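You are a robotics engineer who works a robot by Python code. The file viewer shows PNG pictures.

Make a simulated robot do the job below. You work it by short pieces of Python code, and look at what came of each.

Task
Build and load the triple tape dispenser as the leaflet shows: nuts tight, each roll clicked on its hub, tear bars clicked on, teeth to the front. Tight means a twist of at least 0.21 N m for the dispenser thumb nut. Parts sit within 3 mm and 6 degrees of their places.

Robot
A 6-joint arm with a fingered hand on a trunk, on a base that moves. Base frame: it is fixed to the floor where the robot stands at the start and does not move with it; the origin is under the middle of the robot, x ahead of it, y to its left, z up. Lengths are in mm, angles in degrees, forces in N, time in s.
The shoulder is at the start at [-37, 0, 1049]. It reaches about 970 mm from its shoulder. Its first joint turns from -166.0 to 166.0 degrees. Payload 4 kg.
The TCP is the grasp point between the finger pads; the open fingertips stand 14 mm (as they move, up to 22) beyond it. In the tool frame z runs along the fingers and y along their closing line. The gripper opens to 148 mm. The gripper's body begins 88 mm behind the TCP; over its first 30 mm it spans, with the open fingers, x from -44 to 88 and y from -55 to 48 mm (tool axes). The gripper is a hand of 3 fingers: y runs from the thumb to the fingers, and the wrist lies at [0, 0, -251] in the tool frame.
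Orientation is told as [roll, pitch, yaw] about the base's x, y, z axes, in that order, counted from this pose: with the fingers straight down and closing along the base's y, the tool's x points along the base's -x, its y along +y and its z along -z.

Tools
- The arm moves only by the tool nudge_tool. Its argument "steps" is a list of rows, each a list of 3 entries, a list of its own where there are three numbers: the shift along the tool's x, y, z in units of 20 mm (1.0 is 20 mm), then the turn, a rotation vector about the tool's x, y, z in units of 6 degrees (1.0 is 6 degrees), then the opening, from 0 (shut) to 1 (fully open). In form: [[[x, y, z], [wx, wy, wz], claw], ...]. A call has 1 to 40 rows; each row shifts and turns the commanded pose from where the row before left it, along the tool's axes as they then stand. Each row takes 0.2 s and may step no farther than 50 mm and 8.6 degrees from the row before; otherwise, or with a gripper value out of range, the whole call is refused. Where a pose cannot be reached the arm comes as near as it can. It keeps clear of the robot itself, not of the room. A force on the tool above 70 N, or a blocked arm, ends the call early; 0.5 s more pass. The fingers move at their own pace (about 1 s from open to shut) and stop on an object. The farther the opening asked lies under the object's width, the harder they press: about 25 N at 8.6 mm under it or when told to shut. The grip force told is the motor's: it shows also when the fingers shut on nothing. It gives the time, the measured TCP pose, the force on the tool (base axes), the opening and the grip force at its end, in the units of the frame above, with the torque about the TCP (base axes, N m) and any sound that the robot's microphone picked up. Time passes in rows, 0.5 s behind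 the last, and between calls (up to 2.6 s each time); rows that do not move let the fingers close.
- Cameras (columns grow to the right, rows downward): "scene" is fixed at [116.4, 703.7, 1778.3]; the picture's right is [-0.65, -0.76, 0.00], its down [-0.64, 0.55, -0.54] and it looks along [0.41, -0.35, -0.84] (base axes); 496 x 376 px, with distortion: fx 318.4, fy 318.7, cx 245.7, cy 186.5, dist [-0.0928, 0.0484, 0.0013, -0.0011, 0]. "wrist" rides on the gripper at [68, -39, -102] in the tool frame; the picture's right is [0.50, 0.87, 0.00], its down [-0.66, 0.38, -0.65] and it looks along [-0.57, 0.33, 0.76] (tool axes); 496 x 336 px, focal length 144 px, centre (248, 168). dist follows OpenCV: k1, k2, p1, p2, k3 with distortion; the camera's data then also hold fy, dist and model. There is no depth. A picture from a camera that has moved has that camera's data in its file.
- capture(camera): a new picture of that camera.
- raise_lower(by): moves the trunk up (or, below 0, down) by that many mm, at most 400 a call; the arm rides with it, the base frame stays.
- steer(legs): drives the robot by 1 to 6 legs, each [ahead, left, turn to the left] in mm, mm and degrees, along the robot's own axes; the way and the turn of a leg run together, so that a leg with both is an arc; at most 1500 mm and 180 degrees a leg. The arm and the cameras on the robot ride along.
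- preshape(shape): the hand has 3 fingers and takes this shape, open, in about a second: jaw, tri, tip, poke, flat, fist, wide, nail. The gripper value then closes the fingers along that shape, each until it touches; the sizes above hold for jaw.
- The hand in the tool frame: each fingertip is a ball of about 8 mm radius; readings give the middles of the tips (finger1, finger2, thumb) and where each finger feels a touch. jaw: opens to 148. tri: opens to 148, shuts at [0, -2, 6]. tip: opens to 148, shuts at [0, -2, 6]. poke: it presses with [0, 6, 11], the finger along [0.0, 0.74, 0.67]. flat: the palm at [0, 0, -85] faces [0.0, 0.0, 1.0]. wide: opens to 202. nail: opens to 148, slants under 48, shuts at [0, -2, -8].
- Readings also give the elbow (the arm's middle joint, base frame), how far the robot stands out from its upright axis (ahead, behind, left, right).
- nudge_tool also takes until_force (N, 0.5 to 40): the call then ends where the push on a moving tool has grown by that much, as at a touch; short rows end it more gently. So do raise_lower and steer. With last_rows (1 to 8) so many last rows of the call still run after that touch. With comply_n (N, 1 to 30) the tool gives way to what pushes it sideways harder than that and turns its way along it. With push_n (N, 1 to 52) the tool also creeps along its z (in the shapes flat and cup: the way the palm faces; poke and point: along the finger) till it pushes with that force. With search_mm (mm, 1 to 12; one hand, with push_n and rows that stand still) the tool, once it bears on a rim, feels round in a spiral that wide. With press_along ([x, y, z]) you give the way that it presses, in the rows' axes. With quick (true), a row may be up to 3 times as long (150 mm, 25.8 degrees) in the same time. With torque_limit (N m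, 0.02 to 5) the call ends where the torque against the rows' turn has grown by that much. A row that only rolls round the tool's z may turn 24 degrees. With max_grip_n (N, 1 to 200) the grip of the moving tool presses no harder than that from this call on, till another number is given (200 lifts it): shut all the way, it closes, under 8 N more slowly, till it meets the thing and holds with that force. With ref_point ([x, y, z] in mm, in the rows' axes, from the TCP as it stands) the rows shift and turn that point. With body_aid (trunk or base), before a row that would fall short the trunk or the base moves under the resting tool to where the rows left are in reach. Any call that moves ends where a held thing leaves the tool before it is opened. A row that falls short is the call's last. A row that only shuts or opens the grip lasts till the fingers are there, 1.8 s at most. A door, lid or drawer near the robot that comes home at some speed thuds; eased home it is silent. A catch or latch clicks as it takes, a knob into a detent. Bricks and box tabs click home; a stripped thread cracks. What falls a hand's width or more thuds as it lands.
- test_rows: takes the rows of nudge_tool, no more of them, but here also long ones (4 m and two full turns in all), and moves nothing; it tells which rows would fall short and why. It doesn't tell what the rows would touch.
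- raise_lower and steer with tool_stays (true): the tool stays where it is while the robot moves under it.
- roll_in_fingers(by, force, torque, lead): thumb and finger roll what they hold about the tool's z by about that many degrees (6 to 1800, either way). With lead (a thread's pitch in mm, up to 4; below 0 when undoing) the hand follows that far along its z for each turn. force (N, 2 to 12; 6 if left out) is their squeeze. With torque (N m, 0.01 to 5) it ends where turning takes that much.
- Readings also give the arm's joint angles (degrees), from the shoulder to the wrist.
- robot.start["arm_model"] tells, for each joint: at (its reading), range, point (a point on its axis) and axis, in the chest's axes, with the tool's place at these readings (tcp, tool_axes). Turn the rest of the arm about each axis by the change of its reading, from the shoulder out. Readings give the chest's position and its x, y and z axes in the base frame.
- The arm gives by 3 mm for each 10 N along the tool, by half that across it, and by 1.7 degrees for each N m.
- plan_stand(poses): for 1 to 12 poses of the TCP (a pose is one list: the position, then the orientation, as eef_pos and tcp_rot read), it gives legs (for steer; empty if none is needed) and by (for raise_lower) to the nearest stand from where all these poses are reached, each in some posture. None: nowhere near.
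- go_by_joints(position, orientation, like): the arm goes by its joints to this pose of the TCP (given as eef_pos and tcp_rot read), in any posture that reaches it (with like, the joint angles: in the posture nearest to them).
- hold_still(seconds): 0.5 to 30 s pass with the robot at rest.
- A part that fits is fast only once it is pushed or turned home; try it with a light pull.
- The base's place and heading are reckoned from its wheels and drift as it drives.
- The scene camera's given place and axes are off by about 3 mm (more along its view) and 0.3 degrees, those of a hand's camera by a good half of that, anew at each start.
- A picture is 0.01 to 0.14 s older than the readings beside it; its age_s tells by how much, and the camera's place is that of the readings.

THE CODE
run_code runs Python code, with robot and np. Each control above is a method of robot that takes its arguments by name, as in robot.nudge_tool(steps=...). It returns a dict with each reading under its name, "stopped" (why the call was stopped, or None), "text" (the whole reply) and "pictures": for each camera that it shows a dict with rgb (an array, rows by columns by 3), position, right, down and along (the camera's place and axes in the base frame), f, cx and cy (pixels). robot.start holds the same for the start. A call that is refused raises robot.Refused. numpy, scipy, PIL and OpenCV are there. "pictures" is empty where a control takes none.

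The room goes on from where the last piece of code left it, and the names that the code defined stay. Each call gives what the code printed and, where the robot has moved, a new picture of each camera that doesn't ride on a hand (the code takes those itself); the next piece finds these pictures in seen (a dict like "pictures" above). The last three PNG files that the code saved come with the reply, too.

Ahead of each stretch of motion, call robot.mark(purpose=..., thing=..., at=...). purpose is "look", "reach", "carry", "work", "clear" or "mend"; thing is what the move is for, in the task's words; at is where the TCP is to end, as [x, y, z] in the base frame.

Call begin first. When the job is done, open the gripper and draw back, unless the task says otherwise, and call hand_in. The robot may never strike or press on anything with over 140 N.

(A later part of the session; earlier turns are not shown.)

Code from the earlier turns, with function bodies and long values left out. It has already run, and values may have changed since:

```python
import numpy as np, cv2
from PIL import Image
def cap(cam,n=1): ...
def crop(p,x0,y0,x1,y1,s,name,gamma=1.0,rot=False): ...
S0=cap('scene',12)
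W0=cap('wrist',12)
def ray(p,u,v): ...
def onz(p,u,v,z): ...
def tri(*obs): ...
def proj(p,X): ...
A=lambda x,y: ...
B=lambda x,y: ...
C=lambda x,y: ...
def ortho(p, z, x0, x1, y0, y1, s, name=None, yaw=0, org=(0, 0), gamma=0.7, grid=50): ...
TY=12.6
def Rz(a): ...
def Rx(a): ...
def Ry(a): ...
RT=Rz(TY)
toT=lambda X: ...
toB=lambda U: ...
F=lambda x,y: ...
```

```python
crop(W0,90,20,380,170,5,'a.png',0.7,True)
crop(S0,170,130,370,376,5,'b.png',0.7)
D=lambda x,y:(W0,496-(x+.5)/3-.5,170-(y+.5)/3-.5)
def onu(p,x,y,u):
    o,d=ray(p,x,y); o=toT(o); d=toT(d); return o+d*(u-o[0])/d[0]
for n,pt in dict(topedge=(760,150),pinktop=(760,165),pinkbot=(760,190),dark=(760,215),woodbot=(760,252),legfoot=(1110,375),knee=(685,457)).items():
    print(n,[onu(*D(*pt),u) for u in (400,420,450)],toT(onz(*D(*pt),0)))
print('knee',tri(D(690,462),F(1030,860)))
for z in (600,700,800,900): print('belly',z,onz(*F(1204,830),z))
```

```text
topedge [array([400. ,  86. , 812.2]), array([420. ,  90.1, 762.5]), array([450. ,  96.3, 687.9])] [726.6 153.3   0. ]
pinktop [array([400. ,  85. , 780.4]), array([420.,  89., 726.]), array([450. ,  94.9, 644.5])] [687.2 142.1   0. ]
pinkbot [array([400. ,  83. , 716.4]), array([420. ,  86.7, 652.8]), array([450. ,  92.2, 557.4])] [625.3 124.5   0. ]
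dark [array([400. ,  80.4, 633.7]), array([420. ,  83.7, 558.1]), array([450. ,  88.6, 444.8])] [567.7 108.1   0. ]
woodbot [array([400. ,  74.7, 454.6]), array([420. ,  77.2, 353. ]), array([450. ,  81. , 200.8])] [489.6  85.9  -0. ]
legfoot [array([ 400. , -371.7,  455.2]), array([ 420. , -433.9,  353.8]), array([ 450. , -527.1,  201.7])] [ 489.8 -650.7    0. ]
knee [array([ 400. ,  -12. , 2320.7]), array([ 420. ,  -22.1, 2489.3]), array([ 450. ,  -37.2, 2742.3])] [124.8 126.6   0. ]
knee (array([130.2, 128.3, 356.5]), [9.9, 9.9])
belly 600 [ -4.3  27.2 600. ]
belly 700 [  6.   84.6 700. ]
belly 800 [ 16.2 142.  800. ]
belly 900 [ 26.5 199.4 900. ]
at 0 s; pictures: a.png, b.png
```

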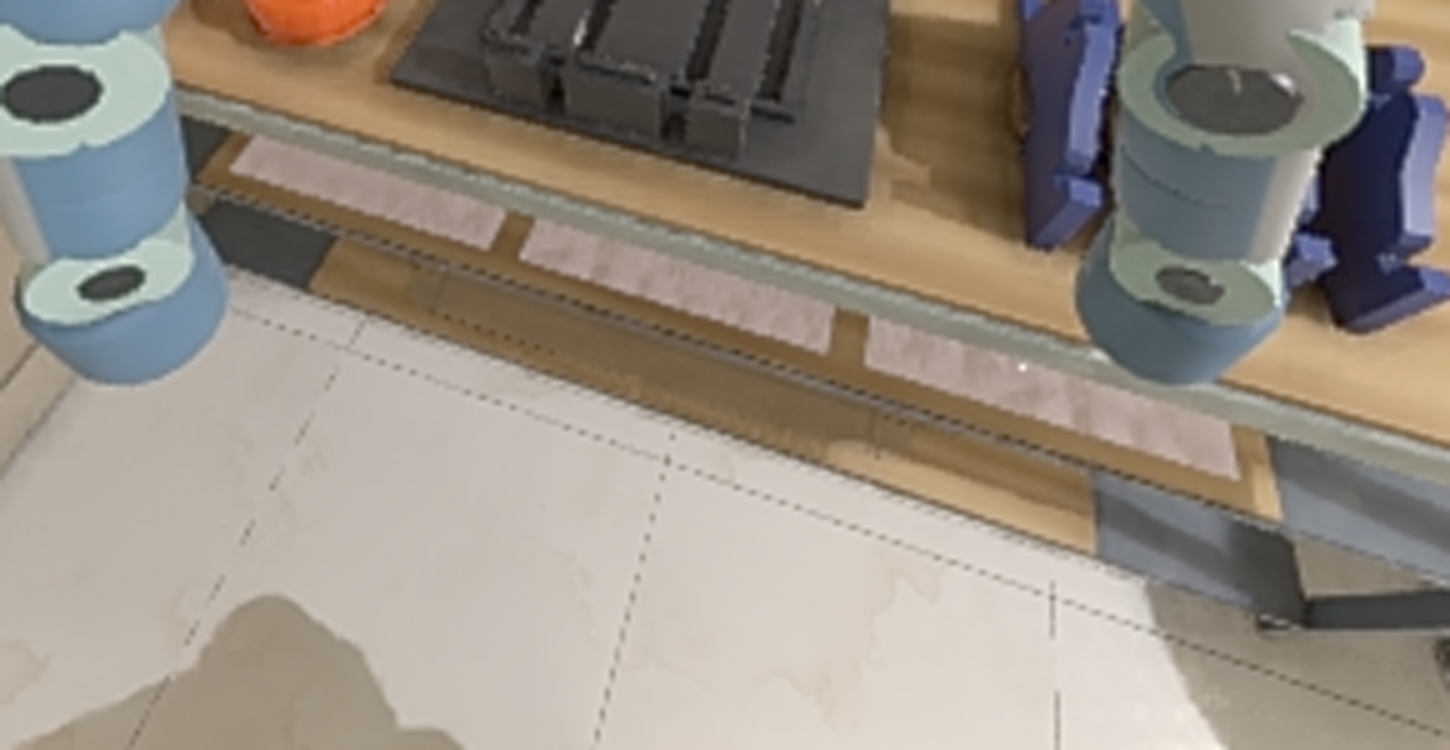

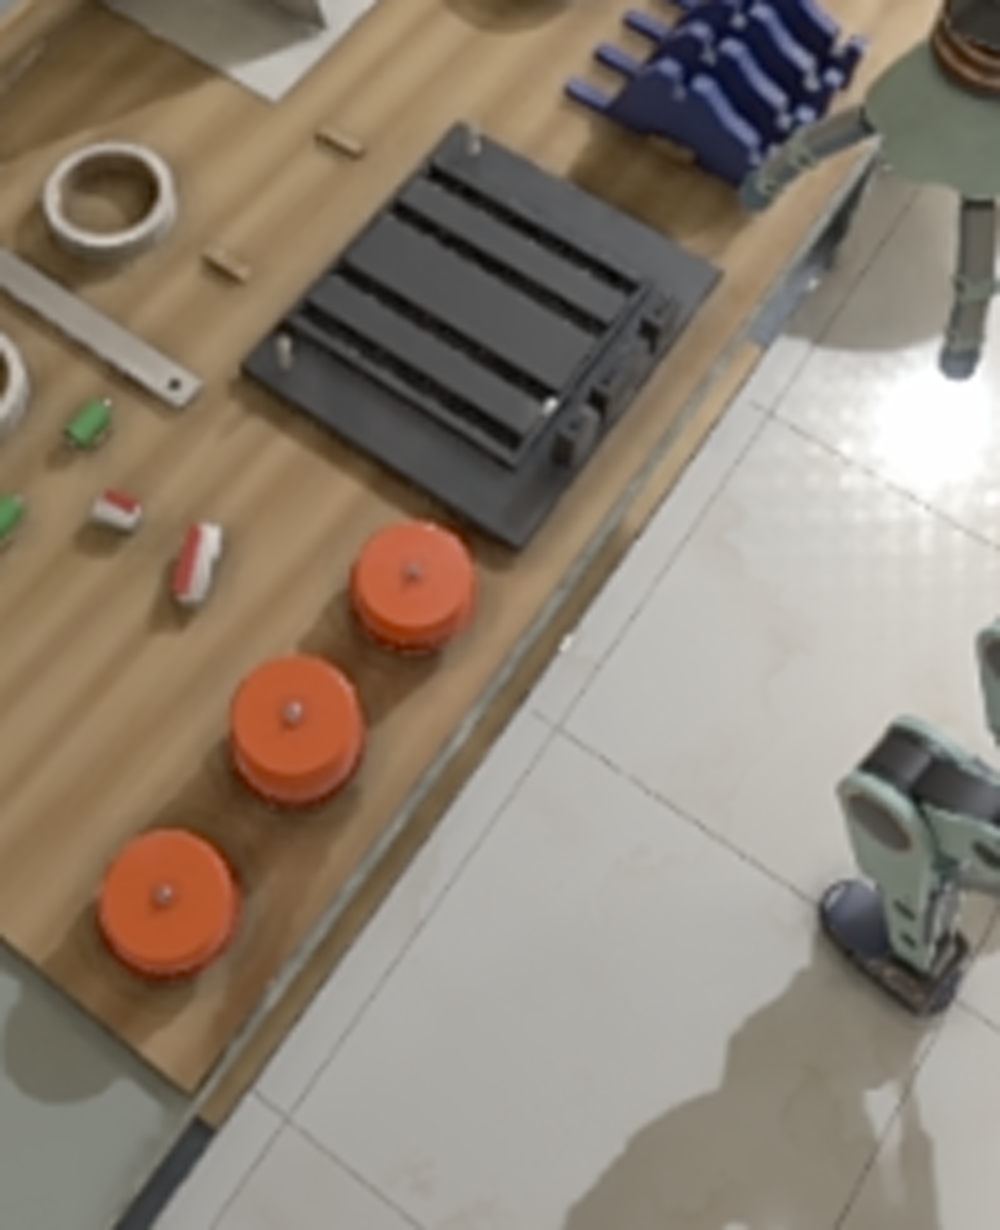

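```python
from scipy.spatial.transform import Rotation as Rot
from scipy.optimize import least_squares, differential_evolution
AM=robot.start['arm_model']
R0=np.diag([-1.,1,-1])
def rpy2R(r): return Rot.from_euler('xyz',r,degrees=True).as_matrix()@R0
def R2rpy(R): return Rot.from_matrix(R@R0.T).as_euler('xyz',degrees=True)
JI=[0,1,3,4,5,6]
def fk(q,chestp,chestR):
    R=np.eye(3);t=np.zeros(3);pts=[]
    for k,j in enumerate(JI):
        a=np.array(AM['axis'][j]);a=a/np.linalg.norm(a);p=np.array(AM['point'][j])
        pts.append(chestR@(R@p+t)+chestp)
        Rj=Rot.from_rotvec(a*np.radians(q[k]-AM['at'][j])).as_matrix()
        t=t+R@(p-Rj@p);R=R@Rj
    return chestR@(R@np.array(AM['tcp'])+t)+chestp, chestR@R@np.array(AM['tool_axes']).T, pts
LO=np.array([AM['range'][j][0] for j in JI]);HI=np.array([AM['range'][j][1] for j in JI])
def ik(p,R,q0,chestp,chestR):
    def f(q):
        P,Q,_=fk(q,chestp,chestR); return np.r_[P-p,200*Rot.from_matrix(Q@R.T).as_rotvec()]
    s=least_squares(f,np.clip(q0,LO+.01,HI-.01),bounds=(LO,HI)); return s.x,np.linalg.norm(s.fun)
st=robot.start
cp=np.array(st['chest position']);cR=np.array(st['chest axes']).T
q0=np.array(st['joint angles'])[JI]
P_,R_,pts=fk(q0,cp,cR);print(P_,R2rpy(R_),np.array(pts))
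print([np.linalg.norm(pts[i+1]-pts[i]) for i in range(5)], np.linalg.norm(pts[4]-pts[2]))
print('max reach',max(np.linalg.norm(fk([0,0,e,0,0,0],cp,cR)[2][4]-pts[1]) for e in range(2,40)), 'min',np.linalg.norm(fk([0,0,147,0,0,0],cp,cR)[2][4]-pts[1]))
Rt=rpy2R(st['tcp_rot'])
CAMp=Rt.T@(W0['position']-np.array(st['eef_pos'])); CAMR=Rt.T@np.stack([W0['right'],W0['down'],W0['along']],1)
print(CAMp); print(np.round(CAMR,3).tolist())
def camat(p,R):
    M=R@CAMR; return dict(position=p+R@CAMp,right=M[:,0],down=M[:,1],along=M[:,2],f=144.3,cx=248.,cy=168.)
mask=np.ones((1008,1488),np.uint8)
for pl in [[(400,280),(480,285),(500,330),(475,400),(475,500),(515,620),(540,735),(555,800),(325,820),(312,510),(320,430),(365,330)],[(720,600),(772,600),(780,770),(712,770)],[(1000,310),(1060,275),(1135,310),(1165,420),(1195,450),(1185,650),(1170,800),(950,800),(970,720),(1015,520),(1035,450)],[(345,800),(550,790),(700,755),(830,760),(960,790),(1175,800),(1175,870),(1290,1008),(230,1008),(340,870)]]:
    cv2.fillPoly(mask,[np.array(pl)],0)
mask=cv2.resize(mask,(496,336),interpolation=cv2.INTER_NEAREST)
LB=np.array([1000.,-130,810]);LT=np.array([849.,-130,1071]);Lup=(LT-LB)/np.linalg.norm(LT-LB);Ln=np.array([Lup[2],0,-Lup[0]])
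ga,gb=np.meshgrid(np.linspace(-200,200,21),np.linspace(10,292,15))
LP=LB+ga.reshape(-1,1)*np.array([0,1,0])+gb.reshape(-1,1)*Lup
HS=[((71,41,6),10),((-71,41,6),10),((0,-82,6),10),((62,36,-40),14),((-62,36,-40),14),((0,-72,-40),14),((0,0,-110),52),((68,-39,-105),28),((0,0,-180),45),((0,0,-251),60)]
HP=np.array([h[0] for h in HS],float);HR=np.array([h[1] for h in HS],float)
def res_map(p,R):
    c=camat(p,R); d=(LP-c['position'])@c['along']
    uv=proj(c,LP);J1=proj(c,LP+[0,1,0])-uv;J2=proj(c,LP+Lup)-uv
    sv=np.linalg.svd(np.stack([J1,J2],2),compute_uv=False)
    ok=(d>5)&(uv[:,0]>0)&(uv[:,0]<495)&(uv[:,1]>0)&(uv[:,1]<335)&((c['position']-LB)@Ln>0)
    ok[ok]=mask[uv[ok,1].astype(int),uv[ok,0].astype(int)]>0
    return np.where(ok,sv[:,1]**.7*sv[:,0]**.3,0)
def clear(p,R):
    H=p+HP@R.T
    s=np.clip((H-LB)@Lup,0,302); v=np.clip(H[:,1],-342,82)
    Q=LB+s[:,None]*Lup;Q[:,1]=v
    return (np.linalg.norm(H-Q,axis=1)-HR).min(),(1060-H[:,0]-HR).min()
SH=np.array([205,30,1160.])
def obj(x,prev=0):
    p=x[:3];R=rpy2R(x[3:])
    a,b=clear(p,R); w=p-251*R[:,2]
    pen=max(0,25-a)+max(0,25-b)+max(0,np.linalg.norm(w-SH)-700)
    return -np.mean(np.minimum(np.maximum(res_map(p,R),prev),1.2))+pen*.05
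prev=0;LOOK=[]
for k in range(3):
    s=differential_evolution(obj,[(820,1030),(-330,150),(900,1200),(-50,50),(-60,30),(-260,-100)],args=(prev,),seed=k,maxiter=60,popsize=15,polish=False)
    m=res_map(s.x[:3],rpy2R(s.x[3:]));prev=np.maximum(prev,m);LOOK.append(s.x)
    print(s.x,s.fun,(m>0).mean(),m[m>0].mean(),clear(s.x[:3],rpy2R(s.x[3:])),camat(s.x[:3],rpy2R(s.x[3:]))['position'])
print(prev.reshape(15,21)[::-1])
```

```text
[ 309.   152.3 1053.8] [-0.1  0.   0. ] [[ -67.7   -0.5  883.7]
 [ -37.8   -0.5 1048.5]
 [  21.5   -4.7 1420.1]
 [ 124.4   49.  1406.3]
 [ 309.1  152.6 1304.5]
 [ 309.1  152.5 1234.5]]
[np.float64(167.50539508811354), np.float64(376.32274890914096), np.float64(116.93089750019807), np.float64(235.00279904402908), np.float64(69.92857064998657)] 347.6684058796411
max reach 723.9933845293116 min 278.73500389902017
[  65.   -41.3 -102.2]
[[0.502, -0.655, -0.565], [0.865, 0.379, 0.329], [-0.001, -0.654, 0.756]]
[ 876.5 -118.4 1036.6    6.3    2.6 -210.8] -0.6506542838576018 0.9174603174603174 0.7104141161381241 (np.float64(25.366442179276014), np.float64(75.33225762026291)) [ 955.3 -104.4 1136.5]
[ 882.2  -75.6 1035.4   -9.6   -3.6 -212.1] -0.7644773906621793 0.7968253968253968 0.69427105185491 (np.float64(25.470718667562586), np.float64(75.3748745345298)) [ 955.4  -93.7 1138.8]
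[ 876.8 -156.4 1065.7   39.5   20.2 -209.8] -0.8227744527060333 0.6666666666666666 0.73688611777615 (np.float64(25.024010873440552), np.float64(68.53983173973143)) [ 962.1  -93.6 1137.5]
[[0.9 0.9 0.9 0.9 0.6 1.5 1.4 1.4 1.1 1.1 1.3 1.2 1.3 1.2 1.2 1.8 2.  1.3
  1.3 1.3 1.3]
 [0.8 0.8 0.9 0.9 1.4 1.3 1.3 1.  1.  1.  1.2 1.1 1.2 1.1 1.1 1.7 2.  1.2
  1.2 1.2 1.2]
 [0.8 0.8 0.8 0.8 1.2 1.2 1.2 0.9 0.9 1.1 1.1 1.1 1.2 1.  1.  1.6 1.9 1.1
  1.1 1.1 1.1]
 [0.7 0.7 0.8 0.8 1.1 1.1 1.1 0.9 0.9 1.  1.  1.  1.  1.  1.4 1.6 1.8 0.8
  1.  1.  1. ]
 [0.7 0.7 0.7 1.1 1.  1.  1.  0.8 0.8 0.9 0.9 1.  0.9 0.9 1.3 1.5 1.7 0.9
  0.9 0.9 1. ]
 [0.6 0.7 0.7 1.  1.  0.9 0.9 0.8 0.8 0.8 0.9 0.8 0.8 1.2 1.3 1.4 0.7 0.9
  0.9 0.9 0.9]
 [0.6 0.6 0.9 0.9 0.9 0.9 0.8 0.8 0.7 0.8 0.8 0.8 1.  1.1 1.2 1.4 0.8 0.8
  0.8 0.8 0.8]
 [0.6 0.6 0.9 0.8 0.8 0.8 0.8 0.8 0.7 0.8 0.8 0.9 1.  1.1 1.2 1.3 0.8 0.8
  0.8 0.8 0.8]
 [0.6 0.6 0.8 0.8 0.8 0.7 0.7 0.7 0.7 0.7 0.8 0.9 0.9 1.  1.1 0.7 0.7 0.7
  0.7 0.7 0.7]
 [0.5 0.8 0.7 0.7 0.7 0.7 0.7 0.7 0.7 0.7 0.8 0.8 0.9 1.  1.1 0.7 0.7 0.7
  0.7 0.7 0.7]
 [0.5 0.7 0.7 0.7 0.7 0.6 0.6 0.6 0.6 0.7 0.7 0.8 0.9 1.  1.1 0.6 0.6 0.6
  0.6 0.6 0.6]
 [0.5 0.7 0.6 0.6 0.6 0.6 0.6 0.6 0.6 0.7 0.7 0.8 0.8 0.9 0.6 0.6 0.6 0.6
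  0.6 0.6 0.6]
 [0.6 0.6 0.6 0.6 0.6 0.6 0.6 0.6 0.6 0.6 0.7 0.7 0.8 0.9 0.5 0.6 0.6 0.6
  0.6 0.6 0.6]
 [0.6 0.6 0.6 0.6 0.5 0.5 0.5 0.5 0.6 0.6 0.7 0.7 0.8 0.9 0.5 0.5 0.5 0.5
  0.5 0.5 0.5]
 [0.6 0.5 0.5 0.5 0.5 0.5 0.5 0.5 0.5 0.5 0.6 0.7 0.8 0.8 0.5 0.5 0.5 0.5
  0.5 0.5 0.5]]
at 0 s; pictures: none, as the robot has not moved
```

```python
robot.mark(purpose='look',thing='leaflet',at=list(toB([876,-118,1040])))
r=robot.raise_lower(by=105); print(r['text'])
r=robot.steer(legs=[[238,58,12.8]]); print(r['text'])
W1=cap('wrist',4); crop(W1,0,0,496,336,3,'w.png',0.8,True)
```

```text
time: 1.8
eef_pos: [307.8, 152.5, 1157.5]
tcp_rot: [0.1, -0.1, -0.1]
wrist_force: [-0.5, -0.2, -0.6]
torque: [-0.01, -0.03, -0.02]
gripper_width: 148.0
finger_force: 0.1
shape: jaw
fingertips: [[70.9, 40.7, 6.7], [-71.1, 41.3, 5.5], [0.1, -81.8, 6.0]]
joint angles: [-27.2, -5.6, 0.0, 118.4, -2.6, 62.5, -61.7]
elbow: [22.3, -2.0, 1534.2]
trunk travel left (down, up): [-305.0, 12.0]
robot x, y, heading: [-0.6, -1.9, -0.2]
stands out: [391.0, 260.0, 355.0, 260.0]
chest position: [-42.9, 1.0, 1160.7]
chest axes: [[0.9961, 0.0, -0.0885], [0.0, 1.0, -0.0001], [0.0885, 0.0001, 0.9961]]
time: 7.8
eef_pos: [470.9, 273.0, 1158.2]
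tcp_rot: [0.0, 0.0, 10.6]
wrist_force: [0.4, -1.0, 1.2]
torque: [0.0, -0.02, 0.01]
gripper_width: 148.0
finger_force: 0.1
shape: jaw
fingertips: [[70.9, 40.7, 6.7], [-71.1, 41.3, 5.5], [0.1, -81.8, 6.0]]
joint angles: [-27.2, -5.7, 0.0, 118.2, -2.6, 62.8, -61.7]
elbow: [217.2, 73.1, 1531.3]
trunk travel left (down, up): [-305.0, 12.0]
robot x, y, heading: [191.6, 65.2, 10.4]
stands out: [392.0, 260.0, 355.0, 260.0]
chest position: [153.2, 58.4, 1160.4]
chest axes: [[0.979, 0.1833, -0.0896], [-0.1841, 0.9829, 0.0], [0.088, 0.0165, 0.996]]
stops so far: 1
stopped in leg 1: the robot was blocked (the scanner: something stands in the base's way); the commanded pose is now the measured one
at 8 s; pictures: scene, w.png
```

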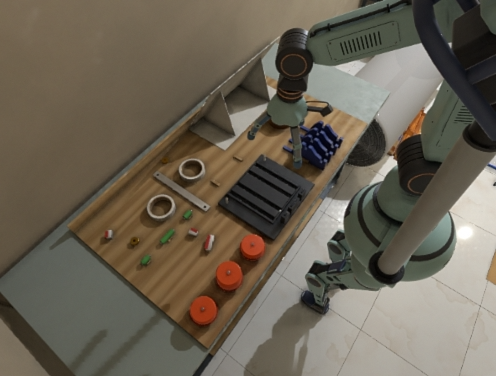

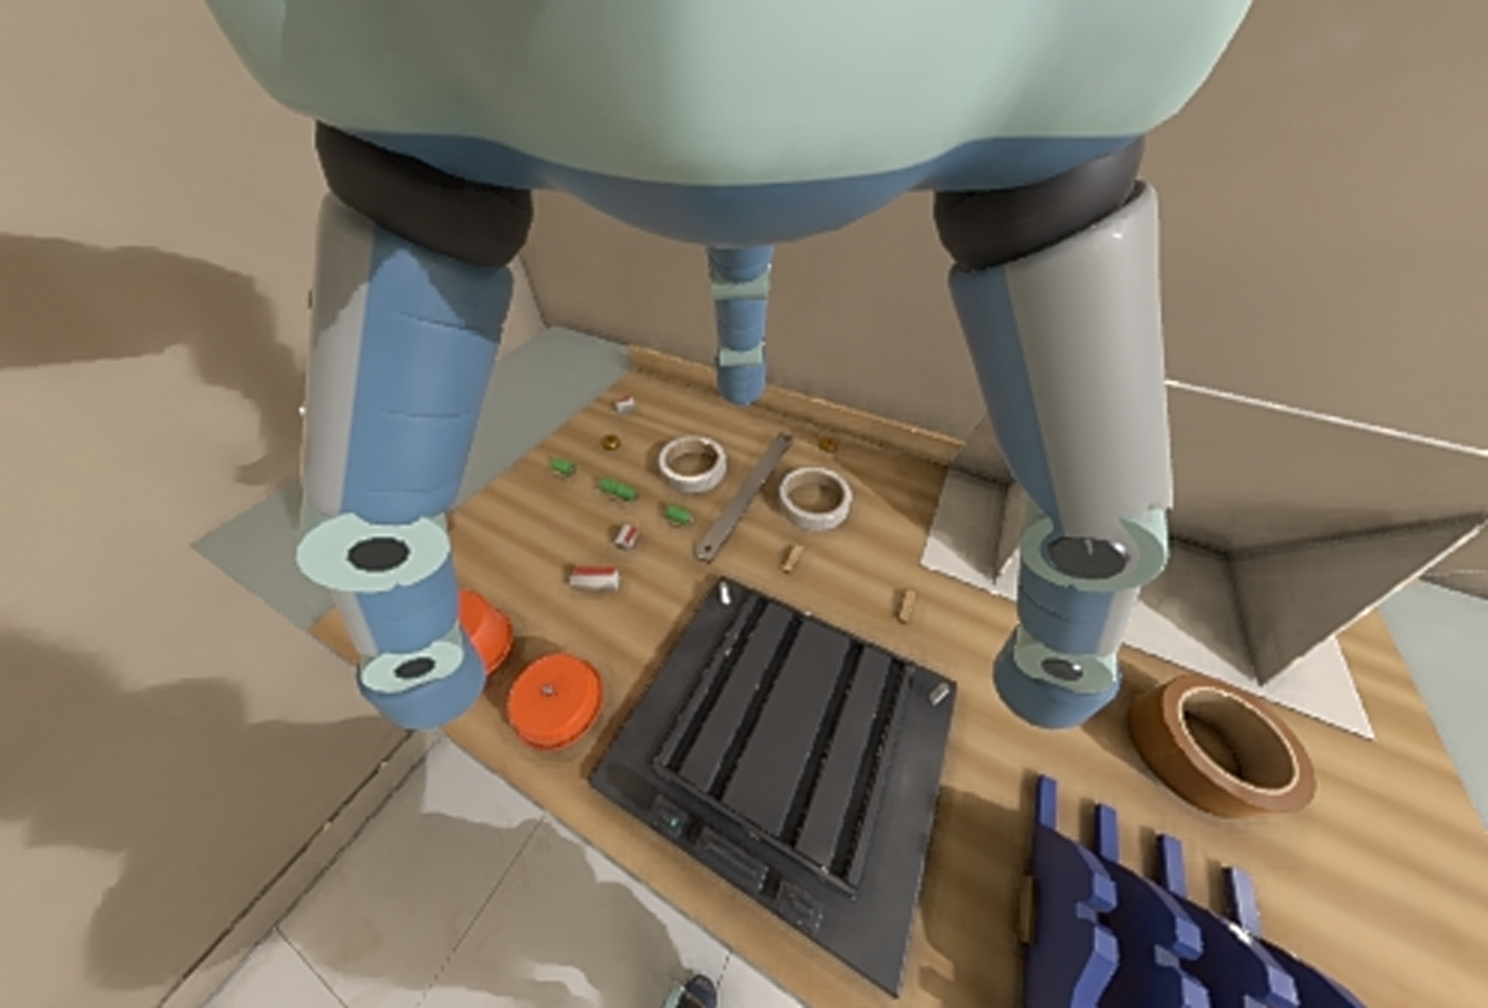

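```python
last=r
def upd(r):
    global last; last=r; return r
def pose(r=None):
    r=r or last; return np.array(r['eef_pos'],float),rpy2R(r['tcp_rot'])
def chest(r=None):
    r=r or last; return np.array(r['chest position']),np.array(r['chest axes']).T
def PT(u,v,z,yaw,roll=0,pitch=0):
    return toB([u,v,z]),RT@rpy2R([roll,pitch,yaw])
from scipy.interpolate import PchipInterpolator
def plan(wps,start=None,g0=None,vmax=40.,wmax=8.0,ease=True,round_=0.5):
    """wps: list of (p,R,grip|None). Smooth path through them; returns list of (p,R,g)"""
    p0,Rs=start or pose()
    g=last['gripper_width']/148 if g0 is None else g0
    Ps=[p0];Rr=[Rs];G=[g]
    for w in wps:
        Ps.append(np.array(w[0],float));Rr.append(w[1]);G.append(G[-1] if len(w)<3 or w[2] is None else w[2])
    rv=[Rot.from_matrix(Rr[i].T@Rr[i+1]).as_rotvec() for i in range(len(Rr)-1)]
    T=np.r_[0,np.cumsum([max(np.linalg.norm(Ps[i+1]-Ps[i])/vmax,np.degrees(np.linalg.norm(rv[i]))/wmax,1e-3) for i in range(len(rv))])]
    fP=PchipInterpolator(T,np.array(Ps)) if len(Ps)>2 else (lambda t:Ps[0]+(Ps[1]-Ps[0])*t/T[-1])
    def at(t):
        i=min(np.searchsorted(T,t,side='right')-1,len(rv)-1); s=(t-T[i])/(T[i+1]-T[i])
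        return fP(t),Rr[i]@Rot.from_rotvec(rv[i]*s).as_matrix(),G[i]+(G[i+1]-G[i])*s
    n=max(1,int(np.ceil(T[-1]+(1.0 if ease and T[-1]>1 else 0))))
    while True:
        w=np.ones(n)
        if ease and n>=3: w[0]=.55;w[-1]=.45
        ts=np.cumsum(w)/w.sum()*T[-1]
        out=[at(min(t,T[-1])) for t in ts]; pp,RR=p0,Rs; ok=True
        for p,R,_ in out:
            if np.linalg.norm(p-pp)>min(49,vmax*1.25) or np.degrees(Rot.from_matrix(RR.T@R).magnitude())>8.5: ok=False
            pp,RR=p,R
        if ok: return out
        n+=1
def torows(path,start=None):
    pp,RR=start or pose(); rows=[]
    for p,R,g in path:
        rows.append([(RR.T@(p-pp)/20).tolist(),(np.degrees(Rot.from_matrix(RR.T@R).as_rotvec())/6).tolist(),float(np.clip(g,0,1))]); pp,RR=p,R
    return rows
def checkpath(path,verbose=False):
    cp,cR=chest(); q=np.array(last['joint angles'])[JI]; worst=0;Q=[]
    for p,R,g in path:
        q,e=ik(p,R,q,cp,cR); worst=max(worst,e);Q.append(q)
        if verbose: print(toT(p),q,round(e,1))
    Q=np.array(Q); print('rows',len(path),'ik err',round(worst,1),'qmin',Q.min(0),'qmax',Q.max(0))
    return worst
def show(r):
    p,R=pose(r)
    print('t',r['time'],'T:',toT(p),'rpyT',R2rpy(RT.T@R),'F',toT(r['wrist_force']),'M',np.round(toT(r['torque']),2).tolist(),'w',r['gripper_width'],'ff',r['finger_force'],'q',r['joint angles'])
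    for l in r['text'].split('\n'):
        if l.split(':')[0] not in ('time','eef_pos','tcp_rot','wrist_force','torque','gripper_width','finger_force','shape','joint angles','elbow','trunk travel left (down, up)','robot x, y, heading','stands out','chest position','chest axes'): print('   ',l)
a=ortho(S0,808,400,1050,-300,650,1.5,yaw=TY);b=ortho(W1,808,400,1050,-300,650,1.5,yaw=TY)
Image.fromarray(cv2.addWeighted(a,.5,b,.5,0)).save('a.png')
cp,cR=chest();SH=toT(cp+cR@[30,0,0]);print(SH)
def obj(x,prev=0):
    p=x[:3];R=rpy2R(x[3:])
    a,b=clear(p,R); w=p-251*R[:,2]
    pen=max(0,25-a)+max(0,25-b)+max(0,np.linalg.norm(w-SH)-712)
    return -np.mean(np.minimum(np.maximum(res_map(p,R),prev),1.2))+pen*.05
s=differential_evolution(obj,[(820,1030),(-330,150),(900,1200),(-50,50),(-60,30),(-260,-100)],seed=1,maxiter=80,popsize=15,polish=False)
m=res_map(s.x[:3],rpy2R(s.x[3:]));print(s.x,s.fun,(m>0).mean(),m[m>0].mean(),clear(s.x[:3],rpy2R(s.x[3:])))
```

```text
[ 192.1   22.5 1157.7]
[ 875.9 -121.5 1038.7   19.6   11.1 -218.1] -0.6536059180928551 0.8666666666666667 0.7681398356943455 (np.float64(24.953547058728972), np.float64(72.23017935314283))
at 8 s; pictures: a.png
```

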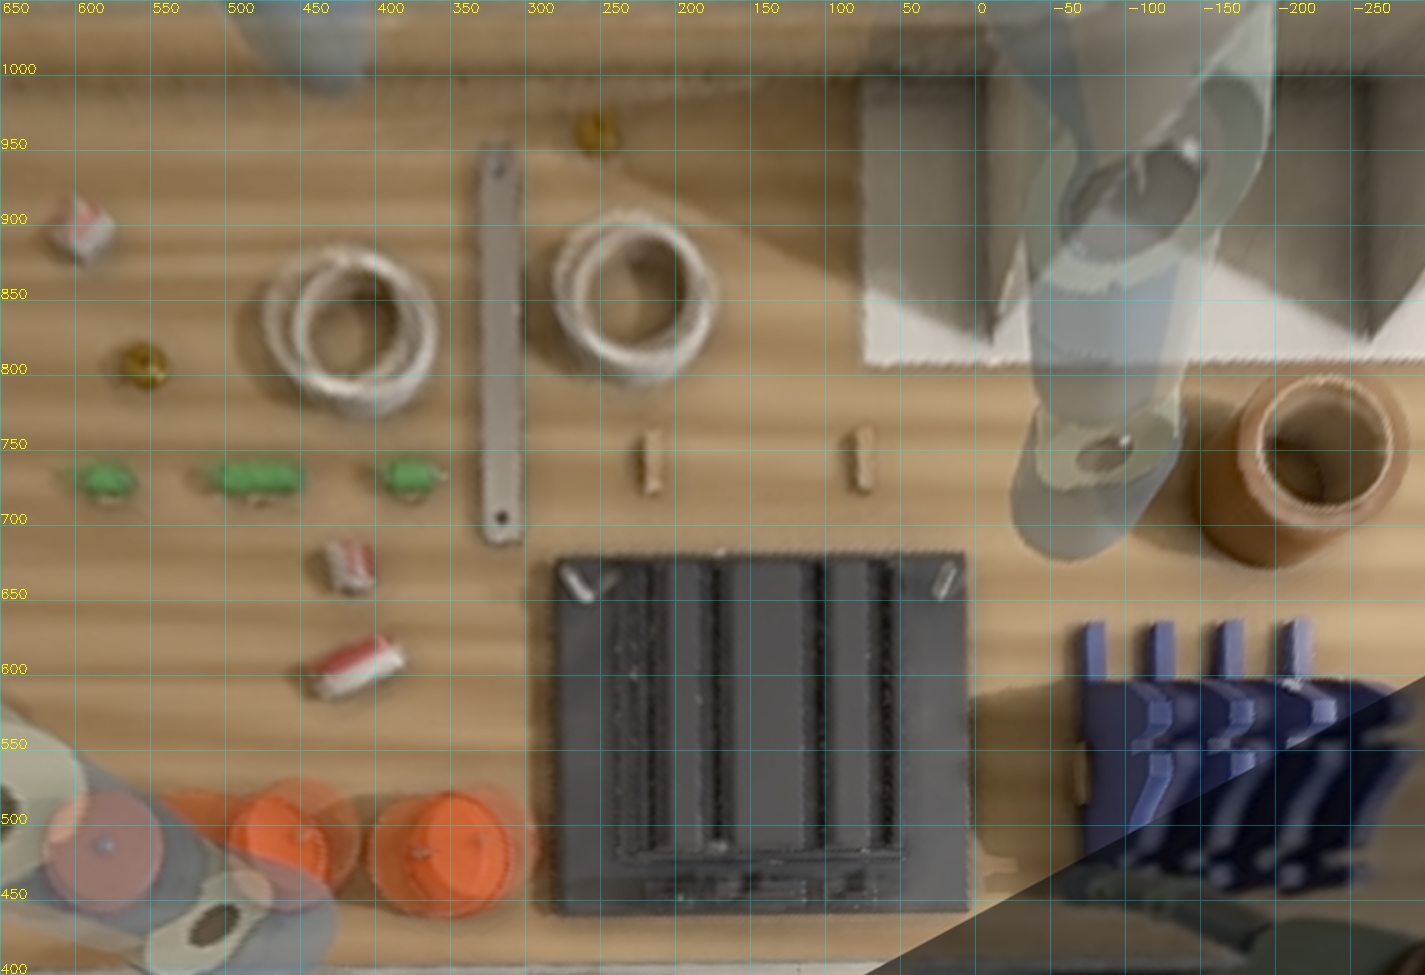

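```python
def go(wps,vmax=40.,wmax=8.0,hold=0,check=True,start=None,g0=None,ease=True,**kw):
    path=plan(wps,start=start,g0=g0,vmax=vmax,wmax=wmax,ease=ease)
    if check:
        e=checkpath(path)
        if e>4: print('NOT MOVED'); return None
    path=path+[path[-1]]*hold
    rows=torows(path,start)
    while rows:
        r=upd(robot.nudge_tool(steps=rows[:40],**kw)); rows=rows[40:]
        if r['stopped']: break
    global CMD; CMD=path[-1]
    show(r); return r
wps=[PT(680,30,1140,-105),PT(850,-118,1115,-211)]
path=plan(wps); print([round(float(min(clear(toT(p),RT.T@R))),0) for p,R,g in path])
robot.mark(purpose='look',thing='leaflet',at=list(toB([850,-118,1115])))
go(wps)
L1=cap('wrist',8); crop(L1,0,0,496,336,3,'w.png',0.9,True)
```

```text
[273.0, 251.0, 231.0, 214.0, 200.0, 188.0, 180.0, 173.0, 167.0, 162.0, 158.0, 155.0, 133.0, 113.0, 96.0, 80.0, 67.0, 56.0, 48.0, 43.0, 40.0, 40.0, 40.0, 41.0, 34.0, 32.0, 41.0, 46.0]
rows 28 ik err 0.0 qmin [-25.8  -5.1  39.   -2.5  62.7 -58.9] qmax [ 10.4  49.1 117.6   0.9  86.9 108.6]
t 13.8 T: [ 849.6 -117.1 1114.4] rpyT [  0.2  -0.1 148.9] F [ 0.2 -0.1  0.4] M [0.01, -0.0, -0.05] w 148.0 ff 0.1 q [10.3, 48.8, 0.0, 39.5, 0.8, 86.7, 108.9]
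    fingertips: [[70.9, 40.7, 6.7], [-71.1, 41.3, 5.5], [0.1, -81.8, 6.0]]
    joints allow a turn about the tool's z of: [60.0, -280.0]
    stops so far: 1
at 14 s; pictures: scene, w.png
```

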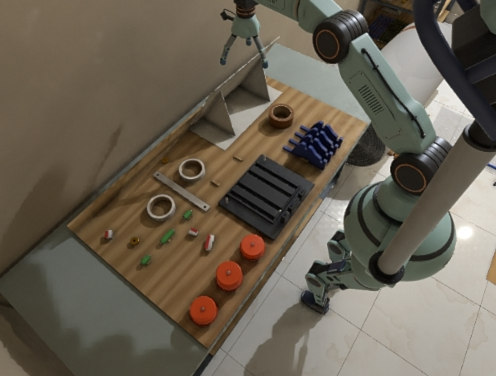

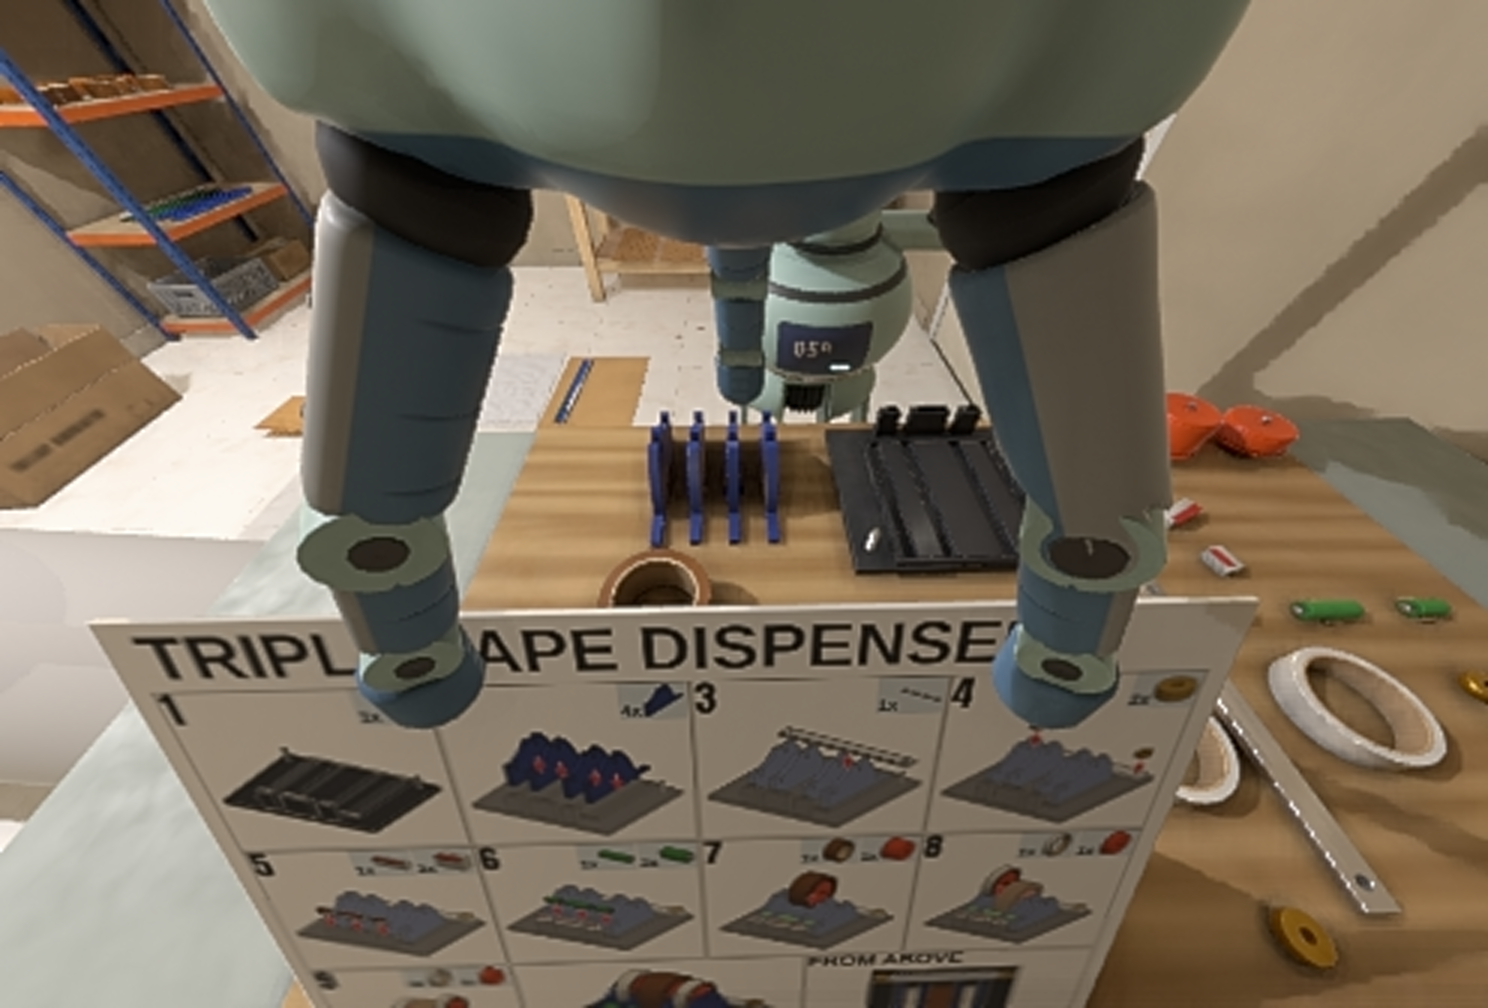

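```python
def WR(p,x,y,s=3,x1=496,y1=336): return (p,x1-(x+.5)/s-.5,y1-(y+.5)/s-.5)
c1=toT(onz(*WR(L1,90,622),1071));c2=toT(onz(*WR(L1,1257,598),1071));print(c1,c2)
print(toT(tri(WR(L1,90,622),A(768,117))[0]),toT(tri(WR(L1,1257,598),A(232,598))[0]))
for cand in [(874,-120,1038,-211,0,0),(872,-120,1040,-211,0,4)]:
    p,R=PT(*cand); path=plan([(p,R)],vmax=20); checkpath(path); print([round(float(min(clear(toT(p),RT.T@R))),0) for p,R,g in path],(res_map(toT(p),RT.T@R)>0).mean())
```

```text
[ 854. -351. 1071.] [ 852.8   76.2 1071. ]
[ 853.8 -348.3 1068.1] [ 844.6  113.4 1047.1]
rows 6 ik err 0.0 qmin [ 10.   49.8  35.5   0.8  82.2 108.9] qmax [ 10.2  57.2  38.9   0.9  86.3 108.9]
[42.0, 38.0, 35.0, 31.0, 28.0, 27.0] 0.9015873015873016
rows 5 ik err 0.0 qmin [  9.6  49.2  40.5  -0.5  72.9 108.9] qmax [ 10.2  51.4  46.8   0.6  84.9 109.6]
[42.0, 38.0, 34.0, 30.0, 28.0] 0.9015873015873016
at 14 s; pictures: none, as the robot has not moved
```

```python
robot.mark(purpose='look',thing='leaflet',at=list(toB([877,-122,1038])))
go([PT(877,-122,1038,-211,0,2)],vmax=20)
L2=cap('wrist',16); crop(L2,0,0,496,336,3,'w.png',0.9,True)
LB=np.array([1003.,-137,810]);LT=np.array([853.5,-137,1071]);Lup=(LT-LB)/np.linalg.norm(LT-LB);Ln=np.array([Lup[2],0,-Lup[0]])
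def leaf(p,a0,a1,b0,b1,s,name,sharp=0):
    Aa,Bb=np.meshgrid(np.arange(a0,a1,1/s),np.arange(b1,b0,-1/s))
    Pw=toB(LB+Aa.reshape(-1,1)*np.array([0,1,0])+Bb.reshape(-1,1)*Lup)
    uv=proj(p,Pw).reshape(Aa.shape+(2,)).astype(np.float32)
    src=p['rgb'].astype(np.float32)
    if sharp: src=src+sharp*(src-cv2.GaussianBlur(src,(0,0),1.0))
    im=cv2.remap(src,uv[...,0],uv[...,1],cv2.INTER_LANCZOS4)
    im=(255*(np.clip(im*1.4,0,255)/255)**.8).astype(np.uint8)
    if name: Image.fromarray(im).save(name)
    return im
leaf(L2,-220,220,-10,310,3.6,'a.png',.5);leaf(L1,-220,220,-10,310,3.6,'b.png',.5);
```

```text
rows 6 ik err 0.0 qmin [  9.9  49.7  39.1   0.2  78.5 108.9] qmax [ 10.2  55.5  39.8   0.7  85.9 109.1]
t 15.4 T: [ 876.1 -121.6 1038.4] rpyT [ -0.1   2.  149. ] F [-0.4  0.3 -0.1] M [0.03, -0.02, -0.03] w 148.0 ff 0.1 q [9.9, 55.1, 0.0, 39.8, 0.3, 78.1, 109.1]
    fingertips: [[70.9, 40.7, 6.7], [-71.1, 41.3, 5.5], [0.1, -81.8, 6.0]]
    joints allow a turn about the tool's z of: [60.0, -280.0]
    stops so far: 1
at 15 s; pictures: scene, w.png, a.png, b.png
```

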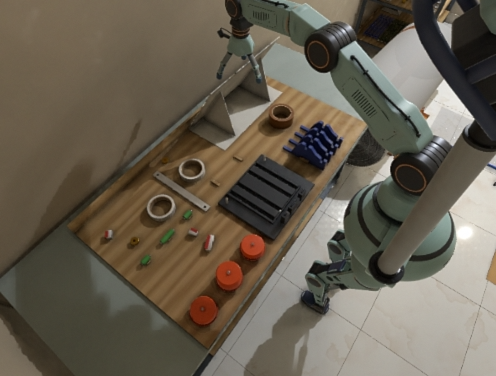

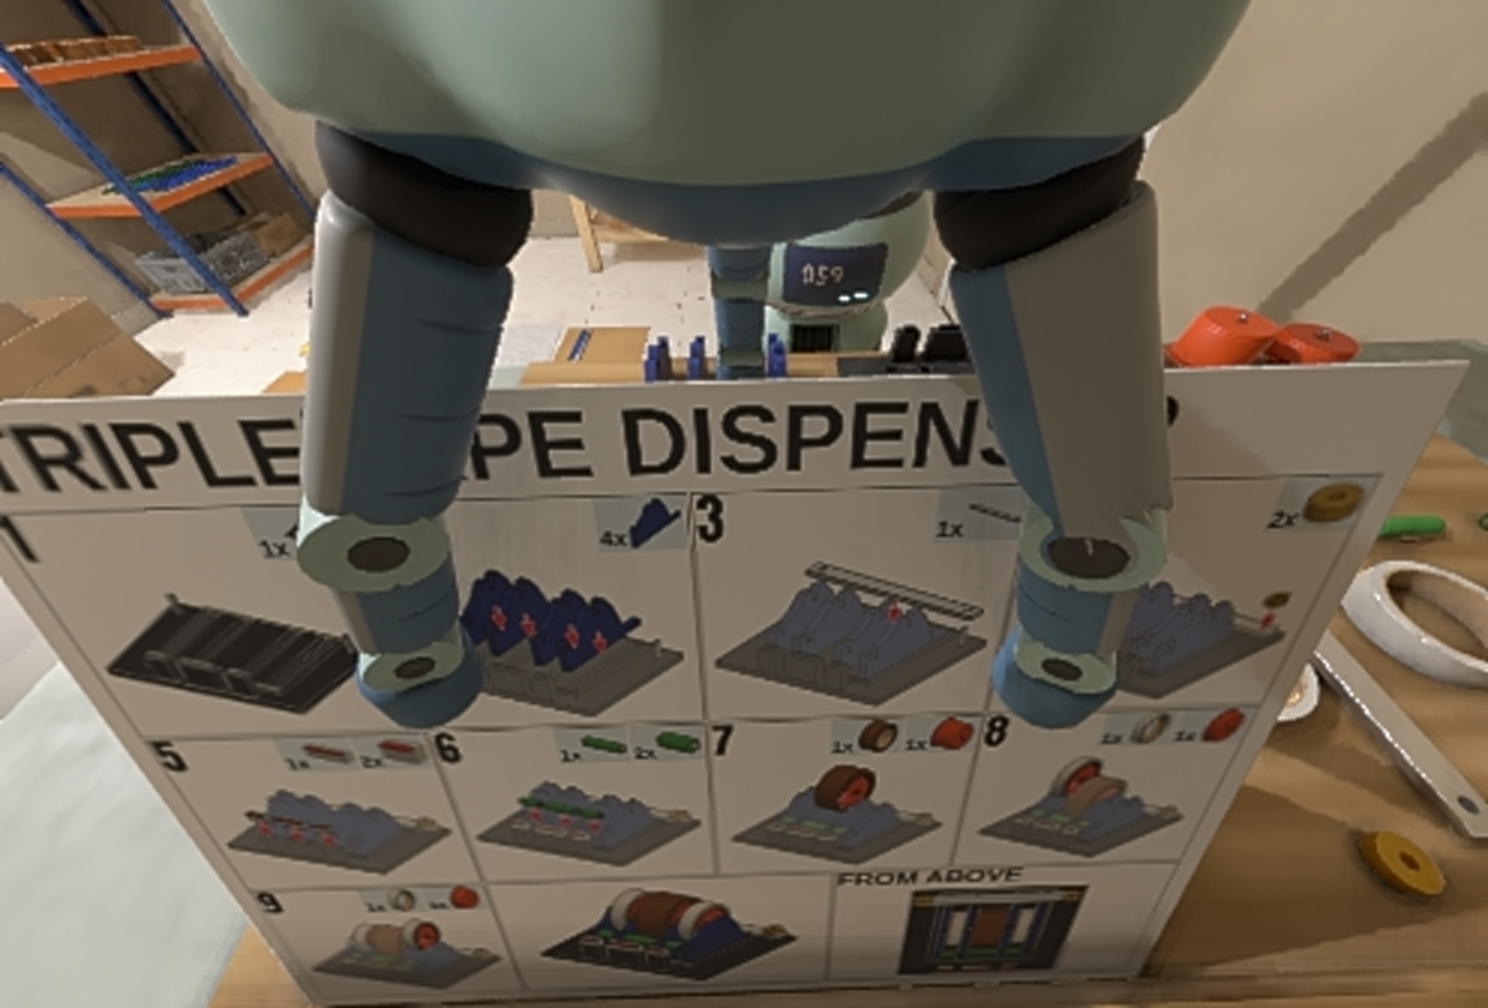

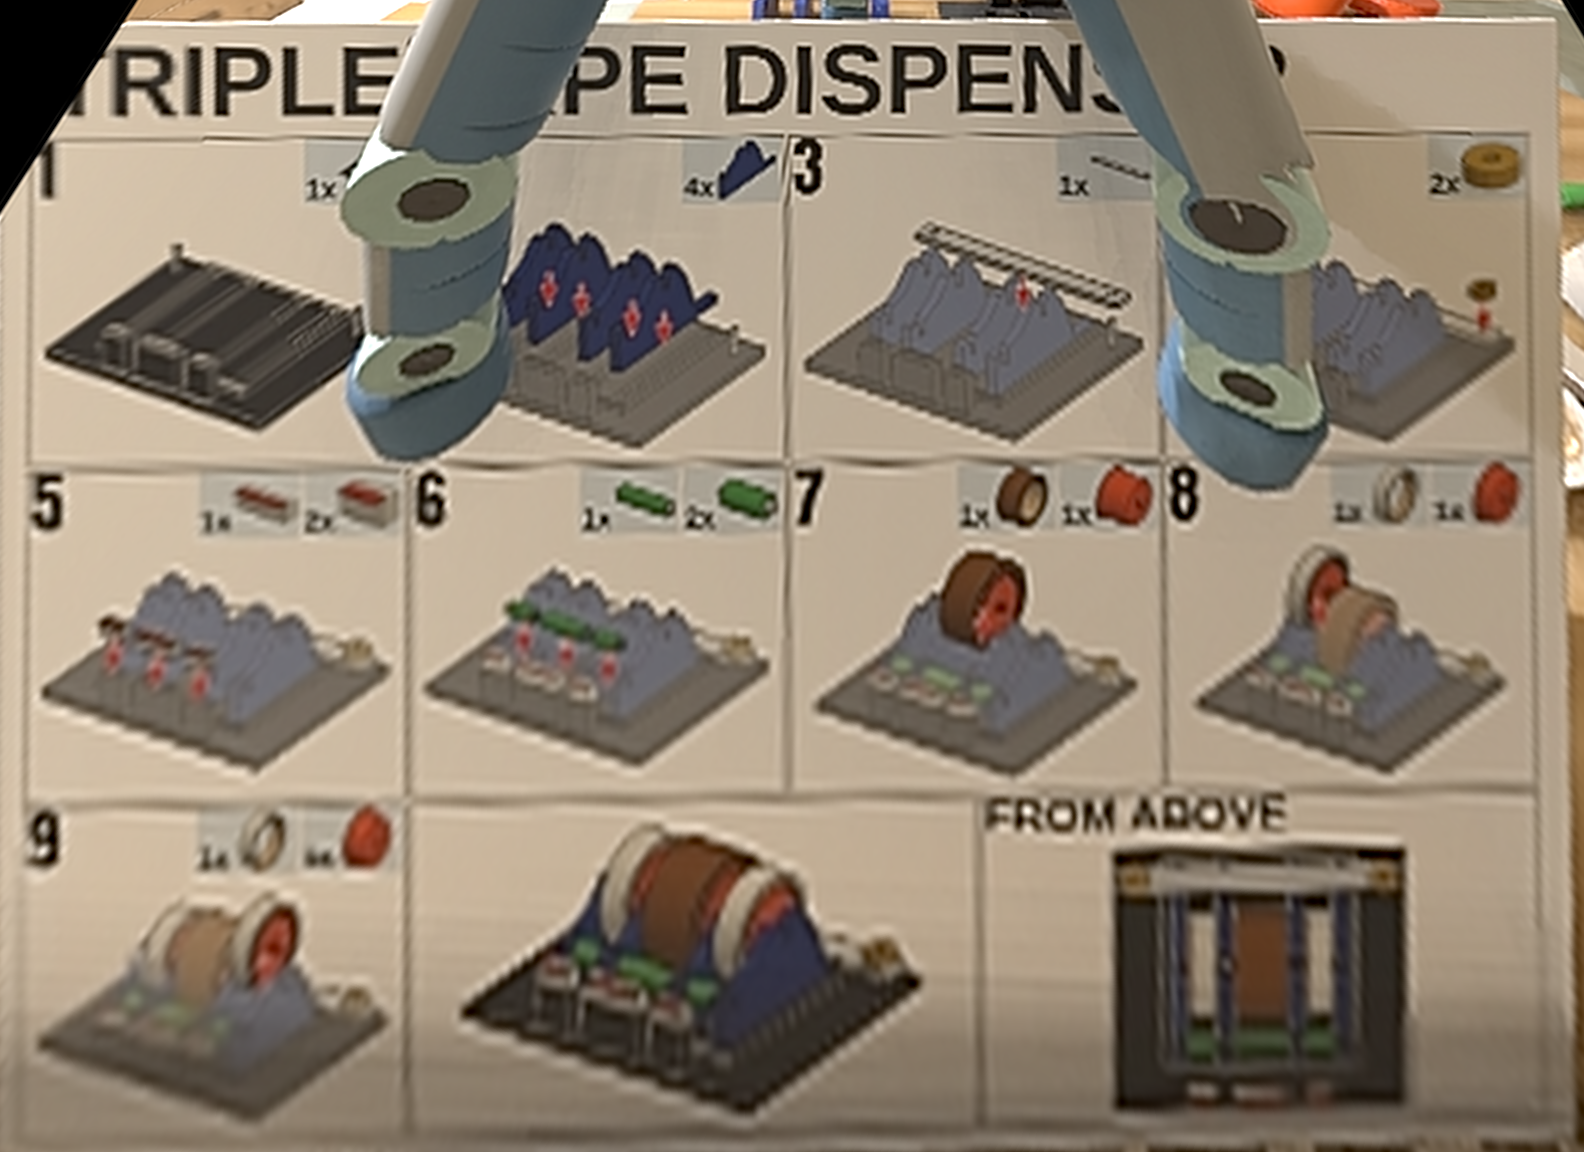

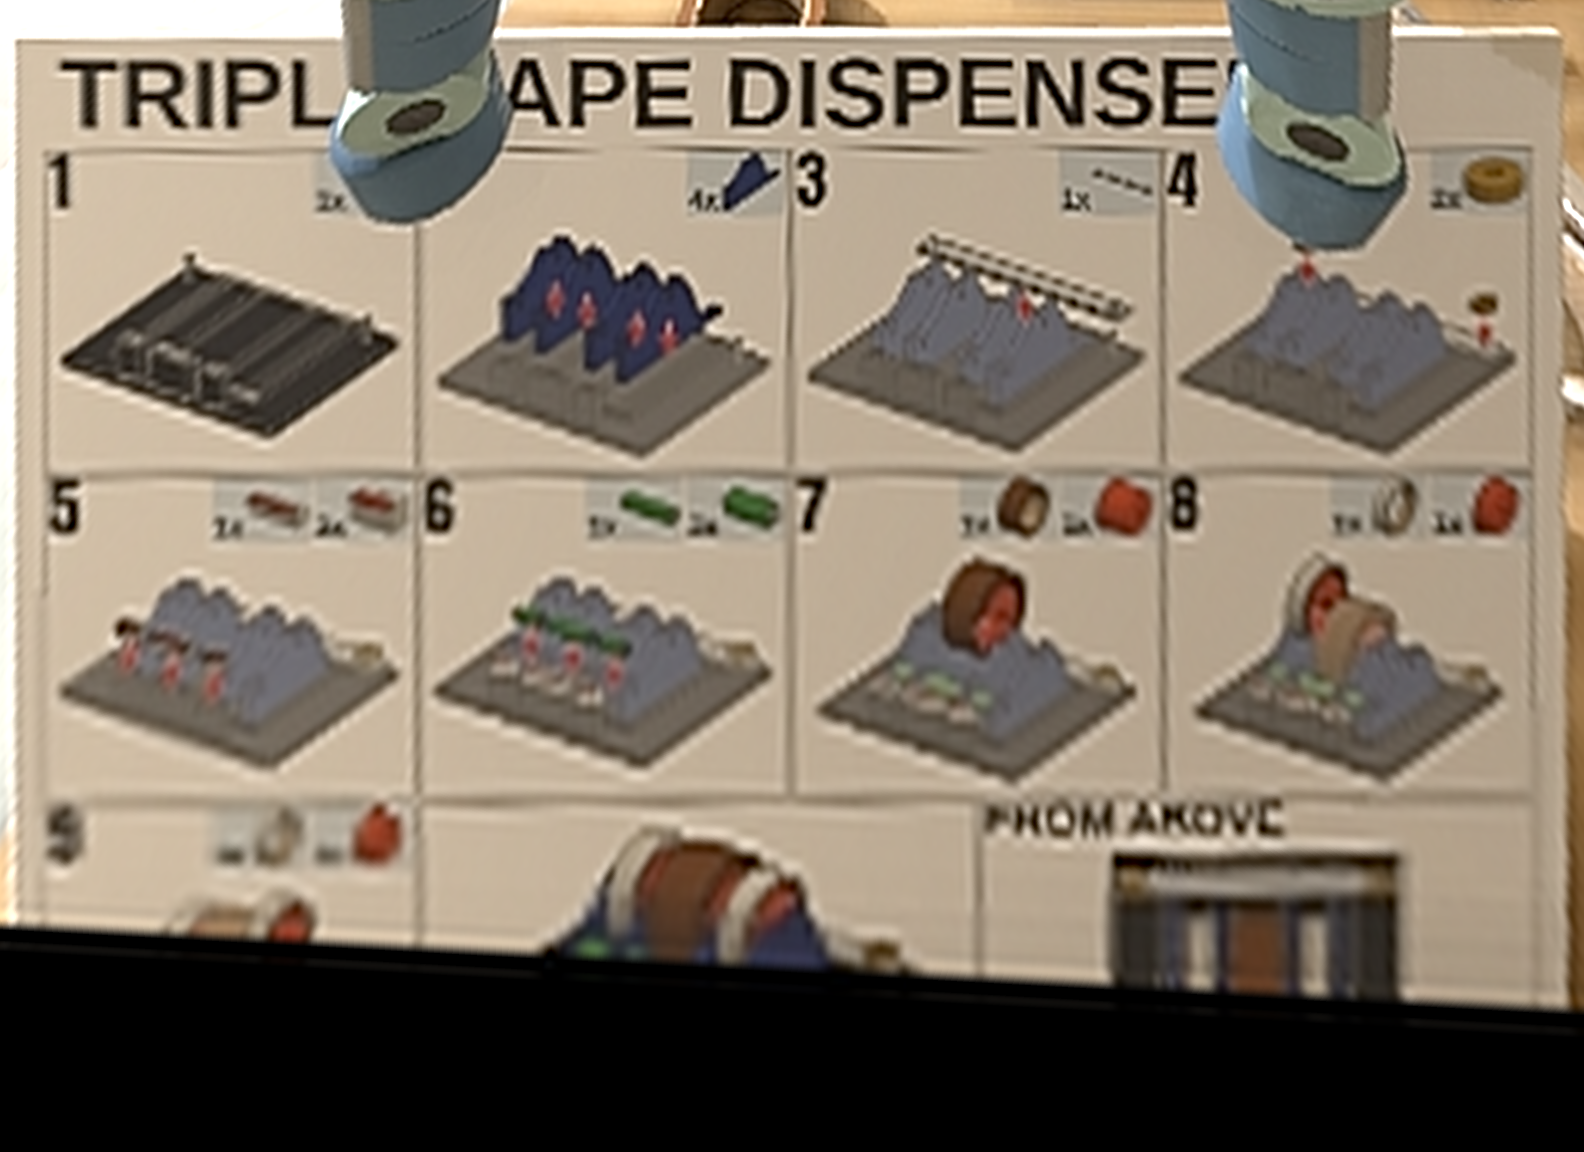

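```python
leaf(L2,-5,215,85,185,7.2,'a.png',.4);leaf(L2,-215,185,-10,92,4.2,'b.png',.4);leaf(L2,-215,5,85,185,7.2,'c.png',.4);
```

```text
at 15 s; pictures: a.png, b.png, c.png
```

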